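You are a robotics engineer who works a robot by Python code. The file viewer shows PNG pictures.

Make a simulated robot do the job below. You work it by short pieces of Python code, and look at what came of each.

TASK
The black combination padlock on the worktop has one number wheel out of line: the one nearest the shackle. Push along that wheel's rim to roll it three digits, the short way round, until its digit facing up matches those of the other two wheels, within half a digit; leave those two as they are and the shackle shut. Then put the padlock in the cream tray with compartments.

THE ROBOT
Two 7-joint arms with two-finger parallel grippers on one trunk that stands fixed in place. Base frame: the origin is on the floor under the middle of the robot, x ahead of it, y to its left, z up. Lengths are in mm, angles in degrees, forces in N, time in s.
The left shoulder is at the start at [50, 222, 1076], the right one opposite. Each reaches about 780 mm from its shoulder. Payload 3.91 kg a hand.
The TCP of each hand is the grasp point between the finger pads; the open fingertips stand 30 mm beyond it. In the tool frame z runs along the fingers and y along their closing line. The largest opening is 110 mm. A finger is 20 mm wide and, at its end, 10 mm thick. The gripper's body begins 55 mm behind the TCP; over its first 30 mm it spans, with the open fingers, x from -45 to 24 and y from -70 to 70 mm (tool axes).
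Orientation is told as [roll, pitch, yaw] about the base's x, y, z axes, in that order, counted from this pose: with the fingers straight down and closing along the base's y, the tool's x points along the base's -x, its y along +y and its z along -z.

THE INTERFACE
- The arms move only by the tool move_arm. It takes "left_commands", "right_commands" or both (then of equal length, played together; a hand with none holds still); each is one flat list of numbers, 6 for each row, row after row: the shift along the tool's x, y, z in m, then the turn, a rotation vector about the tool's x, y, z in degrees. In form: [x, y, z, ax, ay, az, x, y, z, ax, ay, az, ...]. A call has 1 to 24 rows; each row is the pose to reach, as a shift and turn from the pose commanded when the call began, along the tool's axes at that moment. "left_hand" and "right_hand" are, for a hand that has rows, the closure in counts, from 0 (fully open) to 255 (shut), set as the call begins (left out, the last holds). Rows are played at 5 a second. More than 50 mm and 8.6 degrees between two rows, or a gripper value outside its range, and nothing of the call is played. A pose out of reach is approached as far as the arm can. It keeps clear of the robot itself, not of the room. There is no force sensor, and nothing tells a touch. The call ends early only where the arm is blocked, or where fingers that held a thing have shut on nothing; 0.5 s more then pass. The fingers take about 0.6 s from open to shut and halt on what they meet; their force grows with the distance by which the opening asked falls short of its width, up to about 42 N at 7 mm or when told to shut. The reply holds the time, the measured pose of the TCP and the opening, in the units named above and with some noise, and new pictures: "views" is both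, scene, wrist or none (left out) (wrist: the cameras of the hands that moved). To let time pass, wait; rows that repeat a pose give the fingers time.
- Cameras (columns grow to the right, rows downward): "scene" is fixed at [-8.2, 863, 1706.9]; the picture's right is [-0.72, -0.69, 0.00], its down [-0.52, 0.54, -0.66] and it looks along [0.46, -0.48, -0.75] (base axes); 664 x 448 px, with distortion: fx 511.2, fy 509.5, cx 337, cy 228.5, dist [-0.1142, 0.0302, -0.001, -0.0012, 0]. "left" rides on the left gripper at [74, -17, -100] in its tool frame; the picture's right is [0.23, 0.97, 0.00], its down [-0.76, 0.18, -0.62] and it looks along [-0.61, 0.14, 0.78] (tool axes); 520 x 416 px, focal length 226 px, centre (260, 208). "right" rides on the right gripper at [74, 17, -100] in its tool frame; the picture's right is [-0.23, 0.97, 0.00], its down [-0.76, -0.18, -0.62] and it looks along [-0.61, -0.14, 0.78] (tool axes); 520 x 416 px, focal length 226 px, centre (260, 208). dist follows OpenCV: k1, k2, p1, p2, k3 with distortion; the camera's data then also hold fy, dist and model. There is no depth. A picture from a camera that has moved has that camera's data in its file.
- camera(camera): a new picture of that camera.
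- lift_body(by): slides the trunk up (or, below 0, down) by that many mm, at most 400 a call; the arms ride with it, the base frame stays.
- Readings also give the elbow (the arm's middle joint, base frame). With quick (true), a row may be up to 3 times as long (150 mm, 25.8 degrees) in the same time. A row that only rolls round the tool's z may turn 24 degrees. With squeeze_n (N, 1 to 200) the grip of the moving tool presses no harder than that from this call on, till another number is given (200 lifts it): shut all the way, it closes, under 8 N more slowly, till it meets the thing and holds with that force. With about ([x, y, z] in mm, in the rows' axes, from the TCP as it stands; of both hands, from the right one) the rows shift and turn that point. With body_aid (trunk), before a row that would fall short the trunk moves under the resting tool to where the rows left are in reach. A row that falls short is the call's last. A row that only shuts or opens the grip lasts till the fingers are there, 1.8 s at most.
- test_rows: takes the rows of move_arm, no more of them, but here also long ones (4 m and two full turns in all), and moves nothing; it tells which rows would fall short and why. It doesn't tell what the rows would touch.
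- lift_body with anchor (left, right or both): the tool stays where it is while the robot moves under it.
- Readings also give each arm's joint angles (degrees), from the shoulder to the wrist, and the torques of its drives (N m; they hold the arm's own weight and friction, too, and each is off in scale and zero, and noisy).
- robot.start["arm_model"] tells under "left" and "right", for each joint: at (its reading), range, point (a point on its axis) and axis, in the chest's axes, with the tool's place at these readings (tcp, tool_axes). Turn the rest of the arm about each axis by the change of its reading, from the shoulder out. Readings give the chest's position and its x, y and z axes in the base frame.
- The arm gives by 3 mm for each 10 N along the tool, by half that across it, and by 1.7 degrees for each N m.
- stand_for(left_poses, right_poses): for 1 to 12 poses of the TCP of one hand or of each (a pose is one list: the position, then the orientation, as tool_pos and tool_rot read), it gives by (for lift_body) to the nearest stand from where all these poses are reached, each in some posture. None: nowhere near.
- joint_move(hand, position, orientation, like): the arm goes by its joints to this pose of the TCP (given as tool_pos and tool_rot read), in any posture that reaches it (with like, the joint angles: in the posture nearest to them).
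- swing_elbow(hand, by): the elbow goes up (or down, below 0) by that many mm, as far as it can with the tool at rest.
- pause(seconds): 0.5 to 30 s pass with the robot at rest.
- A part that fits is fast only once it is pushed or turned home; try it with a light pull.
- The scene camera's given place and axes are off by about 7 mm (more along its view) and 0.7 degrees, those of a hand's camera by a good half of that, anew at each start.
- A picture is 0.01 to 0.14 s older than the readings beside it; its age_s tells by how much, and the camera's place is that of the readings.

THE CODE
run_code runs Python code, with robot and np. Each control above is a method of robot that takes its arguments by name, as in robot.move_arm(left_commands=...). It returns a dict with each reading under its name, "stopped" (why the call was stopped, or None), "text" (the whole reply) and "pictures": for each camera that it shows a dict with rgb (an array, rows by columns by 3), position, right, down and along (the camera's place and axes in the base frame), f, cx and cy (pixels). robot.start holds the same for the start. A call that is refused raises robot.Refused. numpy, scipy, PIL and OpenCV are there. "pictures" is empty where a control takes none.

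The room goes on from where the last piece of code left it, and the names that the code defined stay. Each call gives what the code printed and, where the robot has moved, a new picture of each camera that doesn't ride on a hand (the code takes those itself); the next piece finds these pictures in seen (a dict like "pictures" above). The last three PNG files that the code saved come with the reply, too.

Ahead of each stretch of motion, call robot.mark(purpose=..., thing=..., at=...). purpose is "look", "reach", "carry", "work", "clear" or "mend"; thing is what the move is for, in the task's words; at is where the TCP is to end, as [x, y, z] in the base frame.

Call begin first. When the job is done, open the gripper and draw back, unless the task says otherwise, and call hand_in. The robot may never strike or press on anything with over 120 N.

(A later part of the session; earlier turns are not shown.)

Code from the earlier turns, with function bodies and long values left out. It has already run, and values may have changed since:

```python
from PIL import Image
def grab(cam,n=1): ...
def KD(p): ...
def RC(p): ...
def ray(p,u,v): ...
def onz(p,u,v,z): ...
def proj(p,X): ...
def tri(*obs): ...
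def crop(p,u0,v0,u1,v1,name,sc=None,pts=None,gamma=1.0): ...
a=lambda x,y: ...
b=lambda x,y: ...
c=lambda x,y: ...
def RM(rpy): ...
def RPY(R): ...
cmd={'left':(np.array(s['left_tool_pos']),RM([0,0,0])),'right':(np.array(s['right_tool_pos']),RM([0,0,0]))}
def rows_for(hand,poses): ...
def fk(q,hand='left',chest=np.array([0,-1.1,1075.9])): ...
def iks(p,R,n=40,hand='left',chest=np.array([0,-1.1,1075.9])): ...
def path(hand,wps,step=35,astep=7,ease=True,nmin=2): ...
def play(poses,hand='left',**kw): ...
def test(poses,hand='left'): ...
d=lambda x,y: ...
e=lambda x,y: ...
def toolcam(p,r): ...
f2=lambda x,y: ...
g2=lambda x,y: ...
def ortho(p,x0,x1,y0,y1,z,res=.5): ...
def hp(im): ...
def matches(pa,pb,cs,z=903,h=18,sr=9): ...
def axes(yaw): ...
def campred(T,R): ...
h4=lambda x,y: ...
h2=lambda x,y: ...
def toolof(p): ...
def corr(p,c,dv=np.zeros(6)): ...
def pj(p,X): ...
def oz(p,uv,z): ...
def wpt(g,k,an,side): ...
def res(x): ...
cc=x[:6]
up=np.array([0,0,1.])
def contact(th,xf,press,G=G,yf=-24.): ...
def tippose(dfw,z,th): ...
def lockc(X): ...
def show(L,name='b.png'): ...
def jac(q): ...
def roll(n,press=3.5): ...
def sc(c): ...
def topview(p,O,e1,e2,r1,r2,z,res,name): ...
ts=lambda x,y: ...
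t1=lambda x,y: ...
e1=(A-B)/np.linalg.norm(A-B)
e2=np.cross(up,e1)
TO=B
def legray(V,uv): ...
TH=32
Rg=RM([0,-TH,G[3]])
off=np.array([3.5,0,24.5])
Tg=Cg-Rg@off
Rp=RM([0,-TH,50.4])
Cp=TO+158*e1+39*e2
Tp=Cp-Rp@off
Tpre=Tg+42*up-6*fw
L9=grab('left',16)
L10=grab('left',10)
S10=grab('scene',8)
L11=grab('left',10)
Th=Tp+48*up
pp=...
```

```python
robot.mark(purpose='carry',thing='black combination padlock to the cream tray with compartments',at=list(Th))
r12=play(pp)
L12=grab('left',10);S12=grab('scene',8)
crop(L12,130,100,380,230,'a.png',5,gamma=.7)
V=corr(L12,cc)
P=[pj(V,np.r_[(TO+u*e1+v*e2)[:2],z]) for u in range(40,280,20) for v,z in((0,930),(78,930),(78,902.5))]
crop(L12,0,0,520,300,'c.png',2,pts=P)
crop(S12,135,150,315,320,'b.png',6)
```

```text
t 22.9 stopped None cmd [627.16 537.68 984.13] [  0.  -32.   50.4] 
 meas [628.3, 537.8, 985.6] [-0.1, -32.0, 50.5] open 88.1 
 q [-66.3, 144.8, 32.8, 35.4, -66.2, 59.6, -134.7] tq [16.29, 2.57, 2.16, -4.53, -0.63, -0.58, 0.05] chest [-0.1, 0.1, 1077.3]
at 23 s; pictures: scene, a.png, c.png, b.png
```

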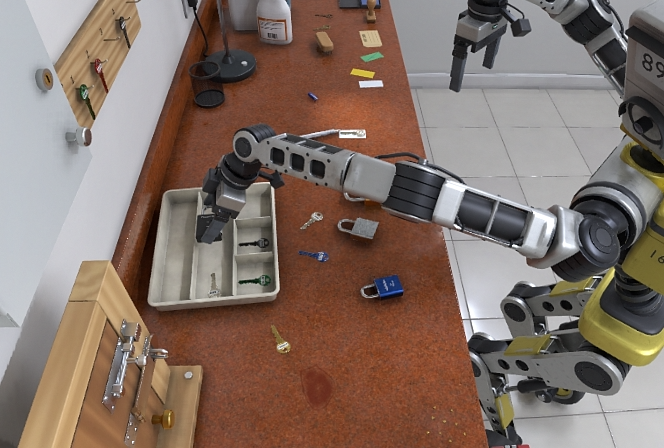

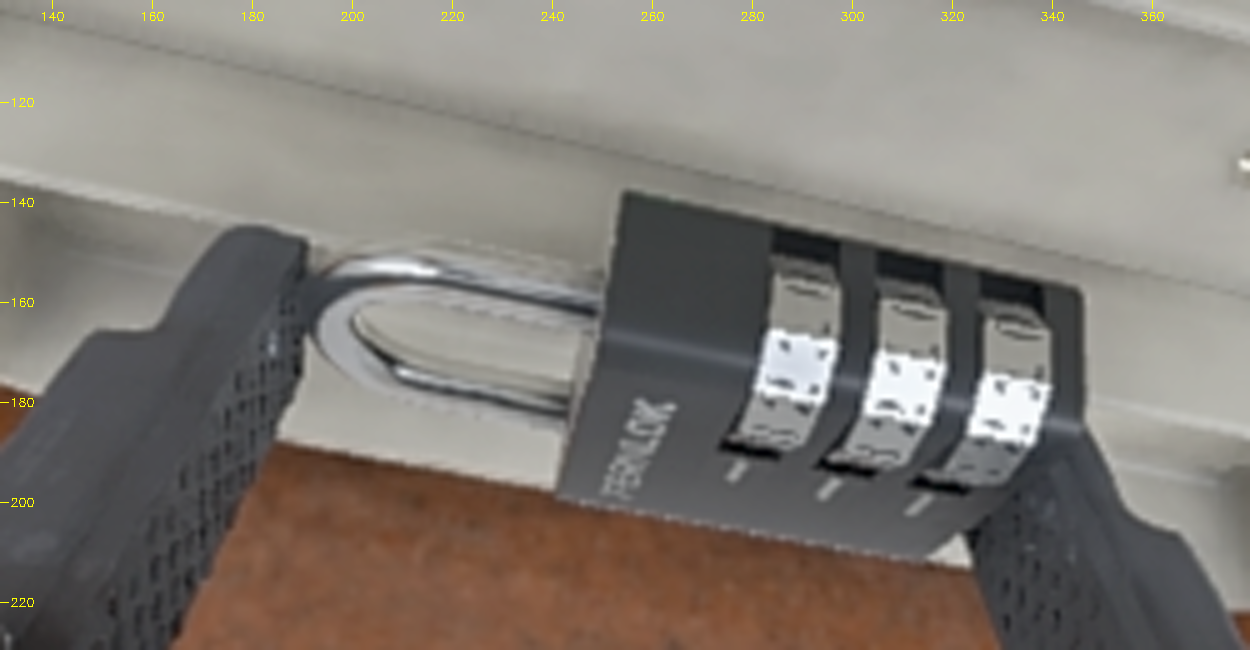

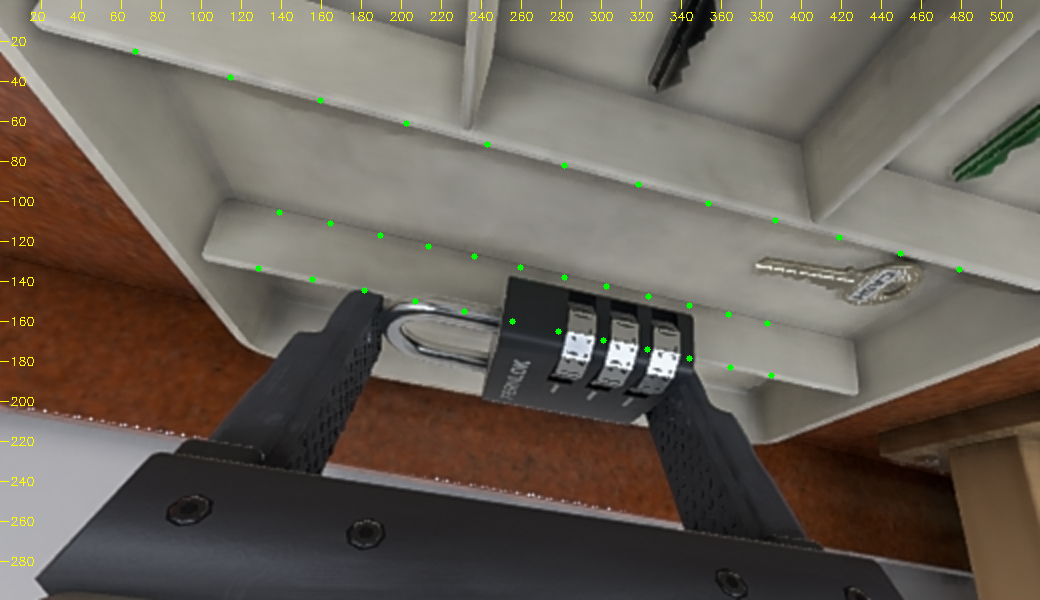

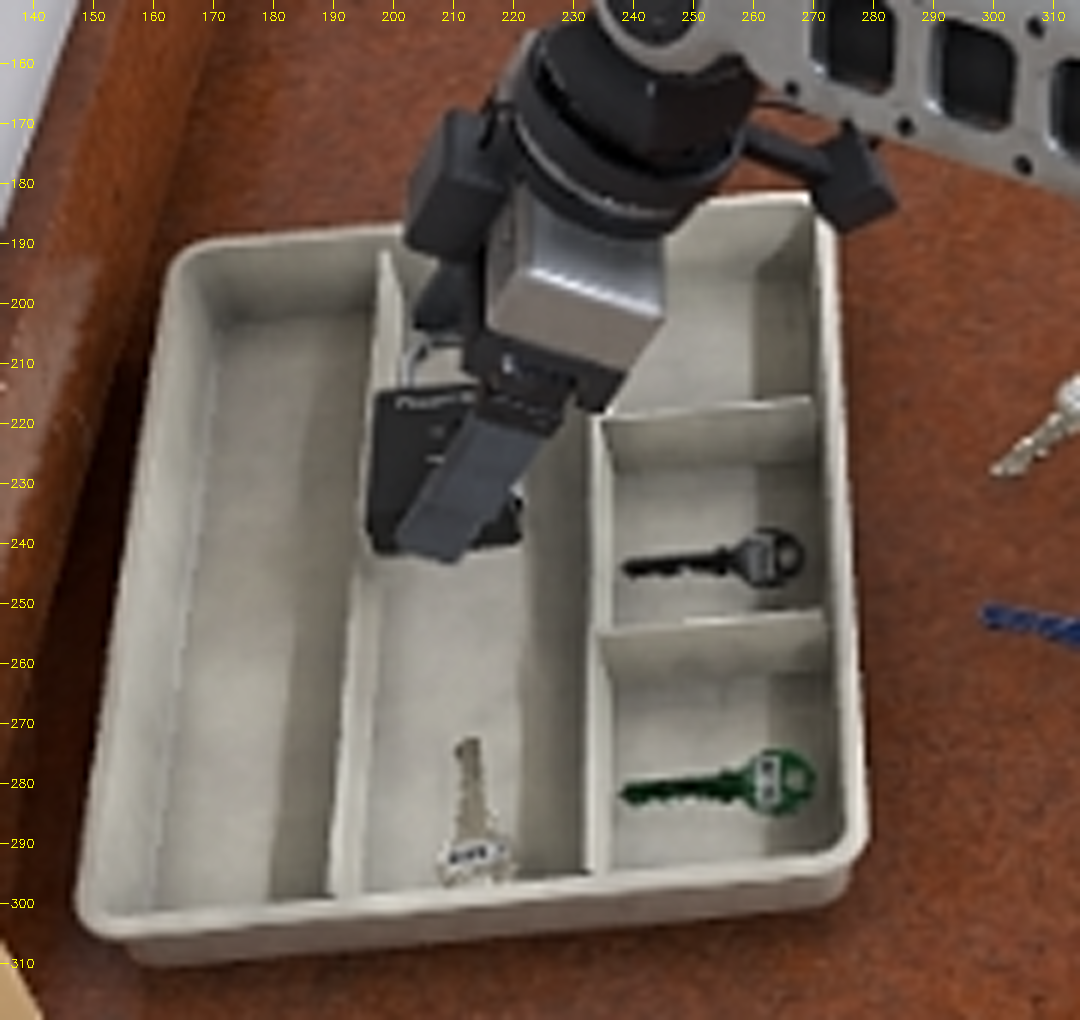

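```python
Te=Tp-.7*up
pp=[(Th+(Te-Th)*t,Rp) for t in(.14,.4,.66,.85,.95,1)]
tx=robot.test_rows(left_commands=rows_for('left',pp))['text'];print(tx)
if 'every row' in tx:
    robot.mark(purpose='carry',thing='black combination padlock into the cream tray with compartments',at=list(Te))
    r13=play(pp)
    L13=grab('left',10);S13=grab('scene',8)
    crop(L13,130,100,380,230,'a.png',5,gamma=.7)
    crop(S13,135,150,315,320,'b.png',6)
```

```text
left hand would fall short: row 5, 6 (row 5: joint 1, 2 at its end (1 is at the shoulder); short by 6.0 mm and 0.0 degrees; another posture of the arm reaches the last pose; with body_aid the robot looks for a place from which the rows are in reach)
at 23 s; pictures: scene
```

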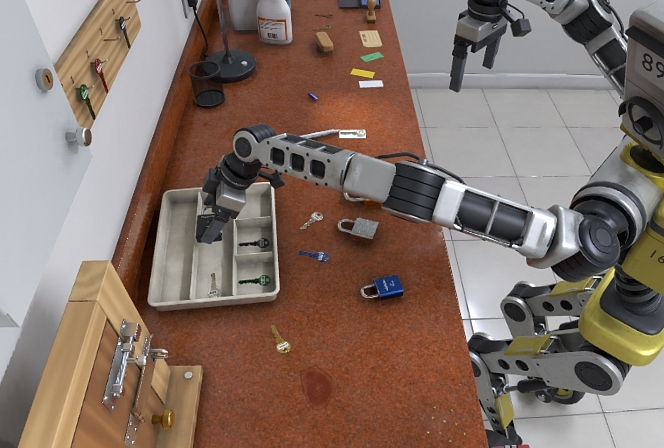

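```python
robot.mark(purpose='carry',thing='black combination padlock into the cream tray with compartments',at=list(Te))
r=robot.lift_body(by=-42);print(r['text'])
dz=r['chest position'][2]-r12['chest position'][2]
cmd['left']=(cmd['left'][0]+dz*up,Rp);print(dz,cmd['left'][0])
p0=cmd['left'][0]
pp=[(p0+(Te-p0)*t,Rp) for t in(.45,.8,1)]
tx=robot.test_rows(left_commands=rows_for('left',pp))['text'];print(tx)
if 'every row' in tx and r['stopped'] is None and np.linalg.norm(p0-r['left_tool_pos'])<4:
    r13=play(pp)
L13=grab('left',10);S13=grab('scene',8)
crop(L13,130,100,380,230,'a.png',5,gamma=.7)
crop(S13,135,150,315,320,'b.png',6)
```

```text
time: 24.0
left_tool_pos: [628.0, 539.1, 944.0]
left_tool_rot: [-0.1, -32.1, 50.6]
left_opening: 88.1
left_joint angles: [-66.2, 144.7, 33.0, 35.3, -66.4, 59.8, -134.8]
left_joint torques: [15.73, 2.74, 2.18, -4.42, -0.6, -0.58, 0.07]
left_elbow: [283.3, 386.3, 1117.8]
right_tool_pos: [400.6, 39.6, 1144.4]
right_tool_rot: [0.0, 0.0, 0.1]
right_opening: 109.7
right_joint angles: [124.0, -1.6, -78.1, 58.2, -64.2, 115.2, -110.7]
right_joint torques: [10.87, 2.17, 4.87, -2.77, -0.11, -0.03, 0.04]
right_elbow: [291.5, -193.0, 1204.6]
trunk travel left (down, up): [-276.0, 206.0]
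chest position: [0.6, -0.9, 1033.7]
chest axes: [[1.0, 0.0, -0.0001], [0.0, 1.0, -0.0001], [0.0001, 0.0001, 1.0]]
-43.59999999999991 [627.16 537.68 940.53]
every row is in reach
t 24.9 stopped None cmd [627.16 537.68 935.43] [  0.  -32.   50.4] 
 meas [627.1, 539.2, 938.8] [-0.1, -32.1, 50.6] open 88.1 
 q [-66.6, 144.6, 32.8, 35.6, -66.4, 59.2, -134.5] tq [15.05, 3.45, 2.65, -4.64, -0.37, -0.35, 0.0] chest [0.6, -0.9, 1033.7]
at 25 s; pictures: scene, a.png, b.png
```

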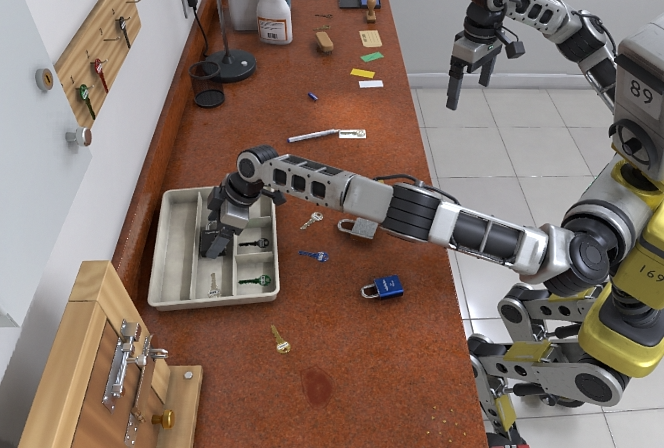

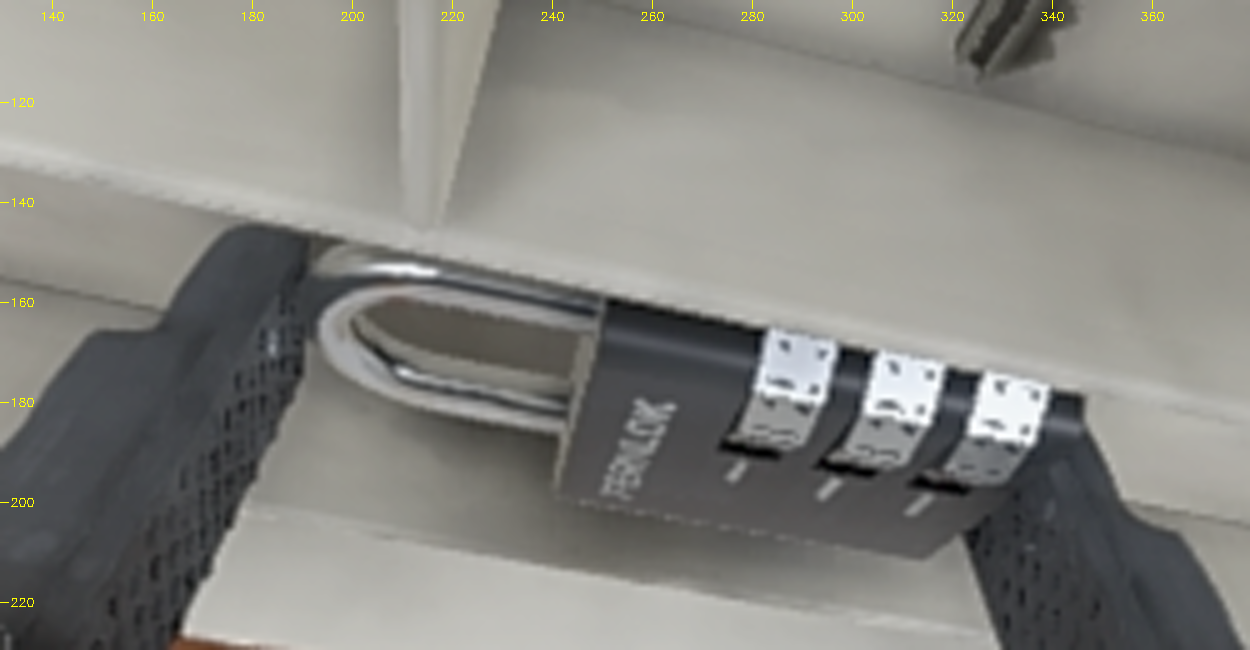

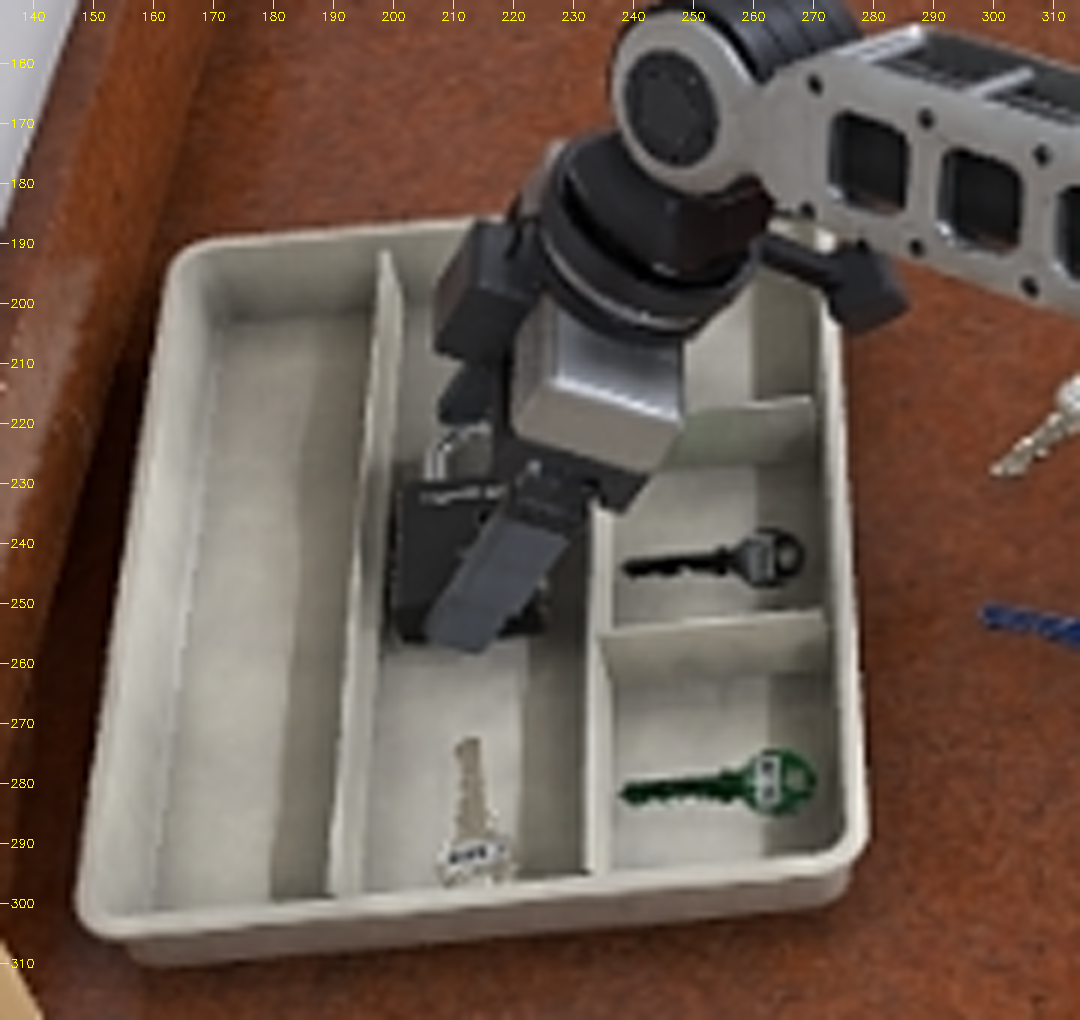

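```python
cmd['left']=(cmd['left'][0]+1.6*up,Rp)
p0=cmd['left'][0];pp=[(p0-2*up,Rp),(p0-3.5*up,Rp)]
robot.mark(purpose='carry',thing='black combination padlock into the cream tray with compartments',at=list(pp[-1][0]))
r14=play(pp)
L14=grab('left',10)
print(toolof(L11)[0],toolof(L13)[0],toolof(L14)[0],-jac(r14['left_joint angles'])[:,2])
crop(L14,130,100,380,230,'a.png',5,gamma=.7)
```

```text
t 25.4 stopped None cmd [627.16 537.68 933.53] [  0.  -32.   50.4] 
 meas [627.2, 539.1, 938.5] [0.2, -32.2, 50.4] open 88.1 
 q [-66.8, 144.7, 32.7, 35.5, -66.5, 59.1, -134.5] tq [11.87, 2.68, 1.71, -2.78, 0.0, -0.08, 0.21] chest [0.3, -1.2, 1033.7]
[286.5  588.13 934.91] [628.05 539.02 939.11] [628.08 538.78 938.21] [-0.58 -0.12 -0.1   0.27  0.06  0.07  0.  ]
at 25 s; pictures: scene, a.png
```

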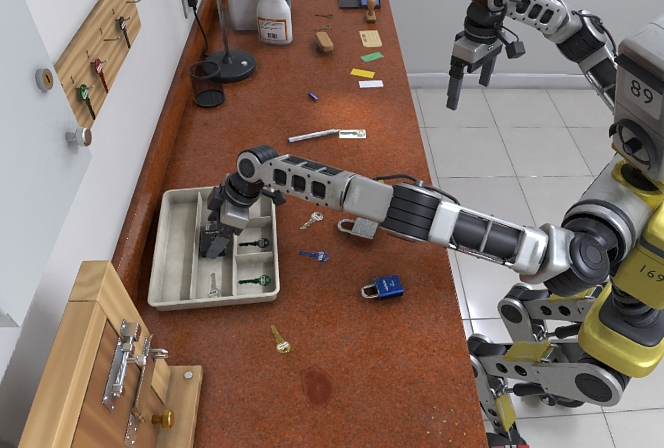

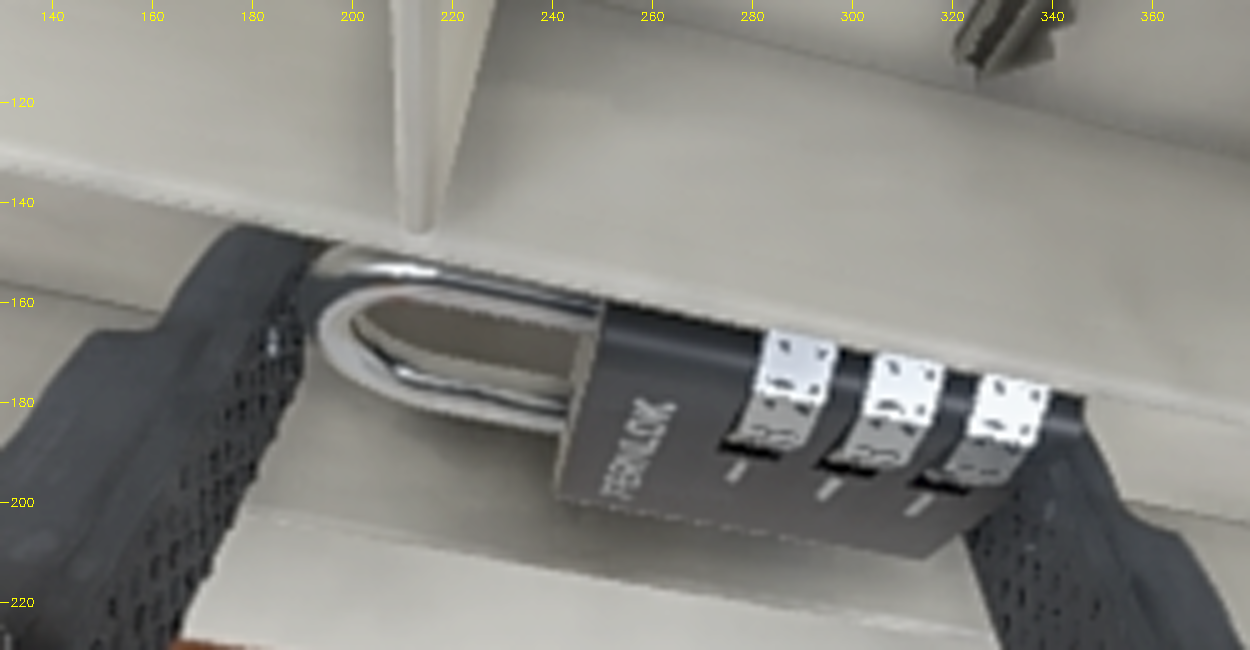

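```python
p0=cmd['left'][0];Tend=p0+125*up-55*e2
robot.mark(purpose='clear',thing='black combination padlock',at=list(Tend))
r15=play([(p0+2*up,Rp),(p0+3*up,Rp)],left_hand=0)
if r15['left_opening']>97:
    pp=path('left',[(p0+42*up-6*e2,Rp),(Tend,Rp)],step=30)
    test(pp)
    r16=play(pp)
L16=grab('left',16);S16=grab('scene',10)
Image.fromarray(L16['rgb']).resize((1040,832),Image.LANCZOS).save('c.png')
u,v=pj(corr(L16,cc),Cp).astype(int)
crop(L16,u-60,max(v-40,0),u+65,v+45,'a.png',9)
crop(S16,135,150,315,320,'b.png',6)
```

```text
t 26.2 stopped None cmd [627.16 537.68 936.53] [  0.  -32.   50.4] 
 meas [627.5, 539.2, 937.1] [0.2, -32.1, 50.2] open 110.2 
 q [-66.9, 144.8, 32.8, 35.3, -66.3, 59.1, -134.7] tq [14.81, 2.49, 2.16, -3.96, -0.36, -0.39, 0.05] chest [0.5, -0.9, 1033.6]
7 every row is in reach
t 28.0 stopped None cmd [ 592.07  495.33 1058.53] [  0.  -32.   50.4] 
 meas [593.2, 497.0, 1059.3] [0.1, -32.2, 50.5] open 110.2 
 q [-47.3, 143.9, 33.1, 49.1, -72.0, 72.0, -129.3] tq [12.81, 4.53, 2.95, -4.04, -0.34, -0.21, -0.03] chest [0.5, -1.1, 1033.7]
at 28 s; pictures: scene, c.png, a.png, b.png
```

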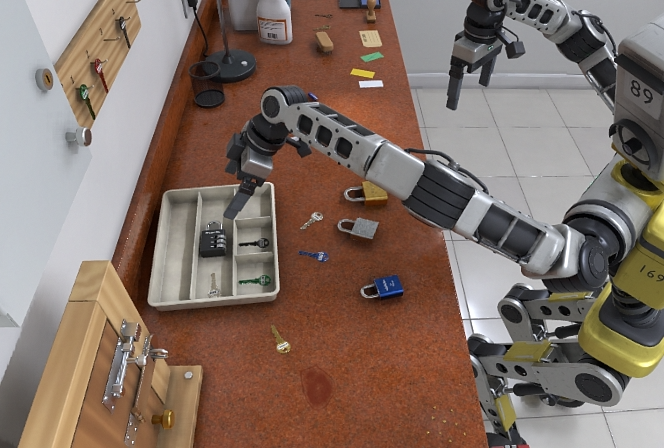

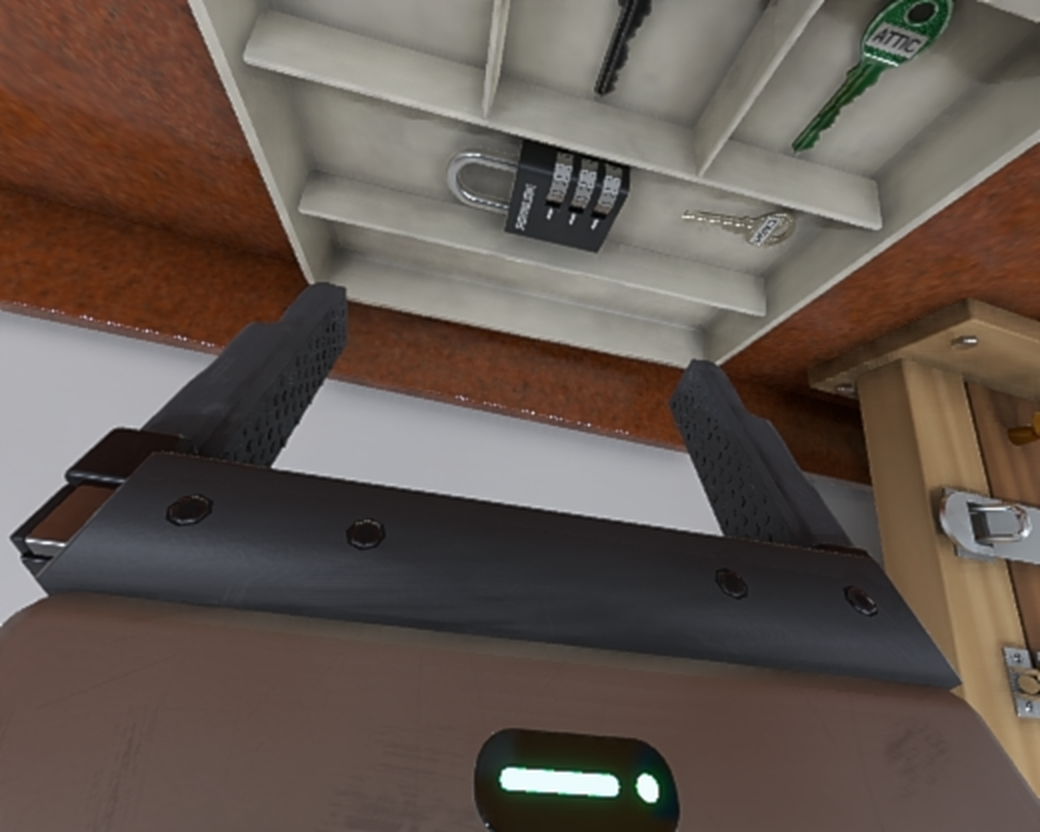

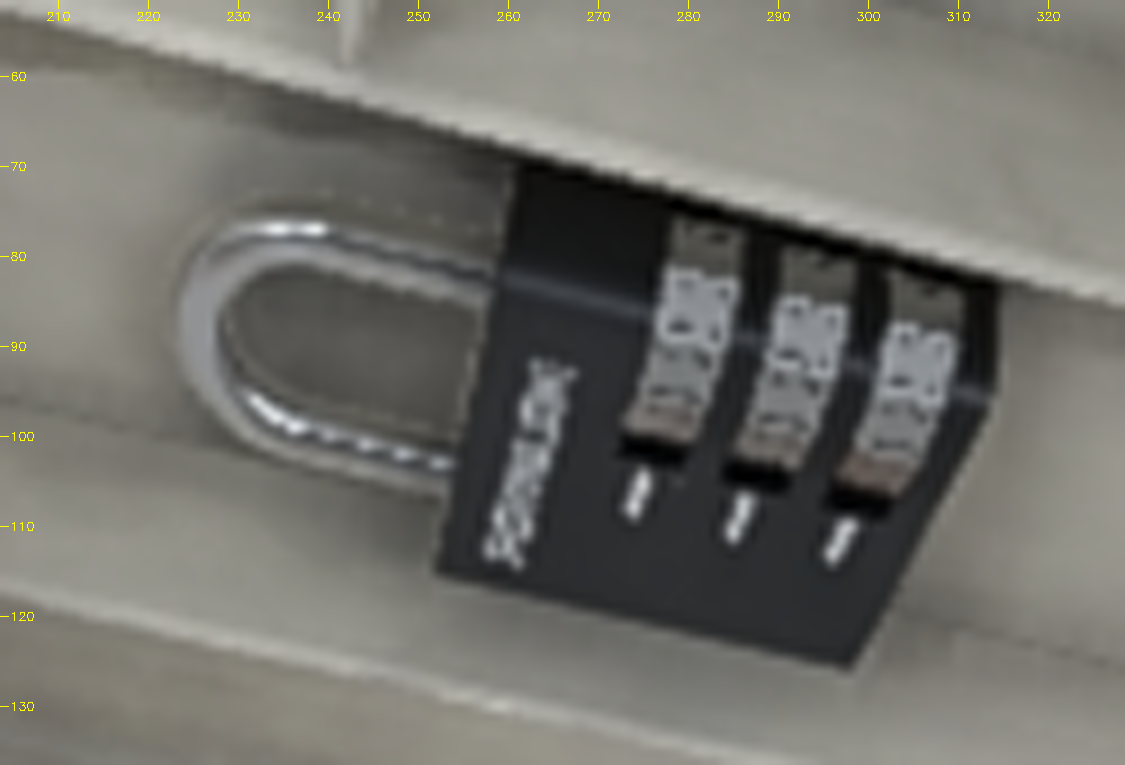

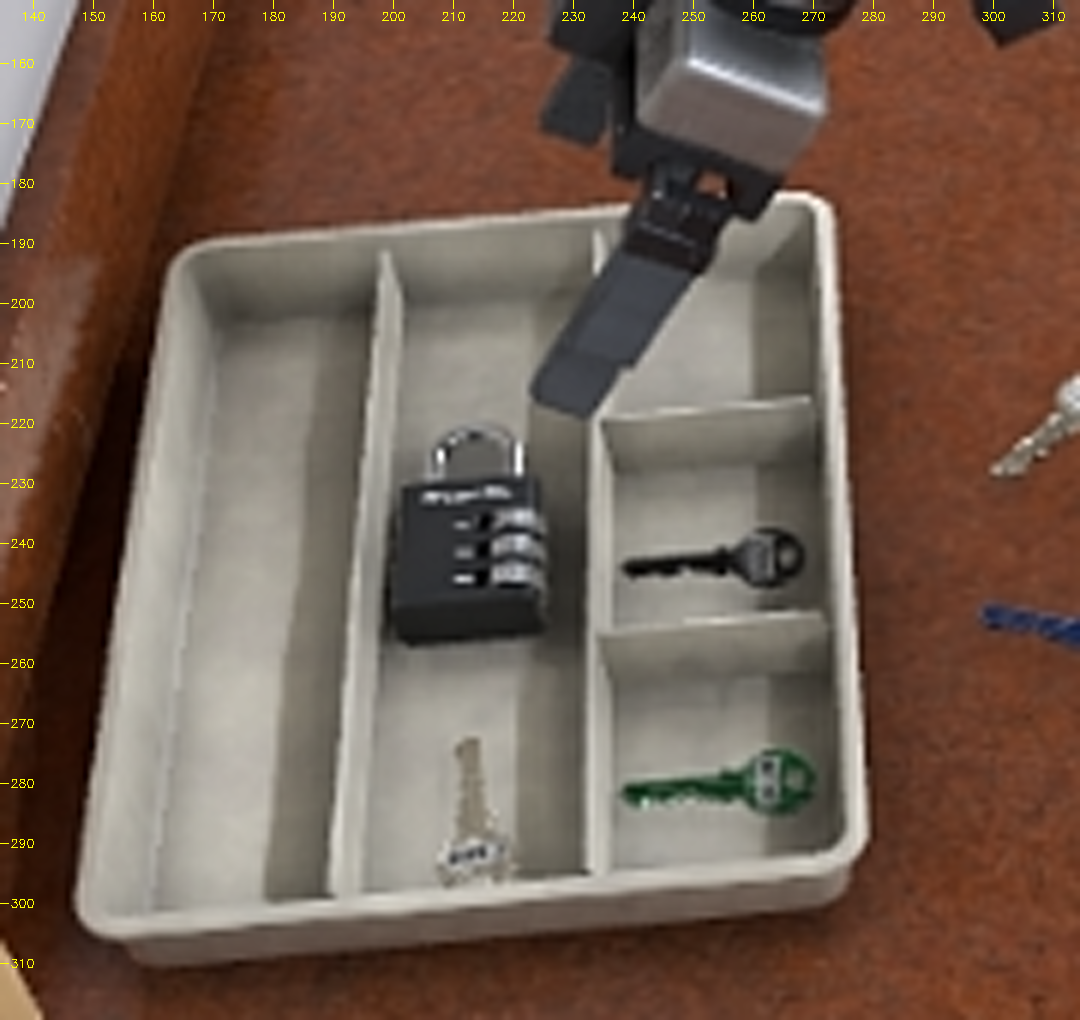

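Request:
hand_in()

```text
Handed in.
```

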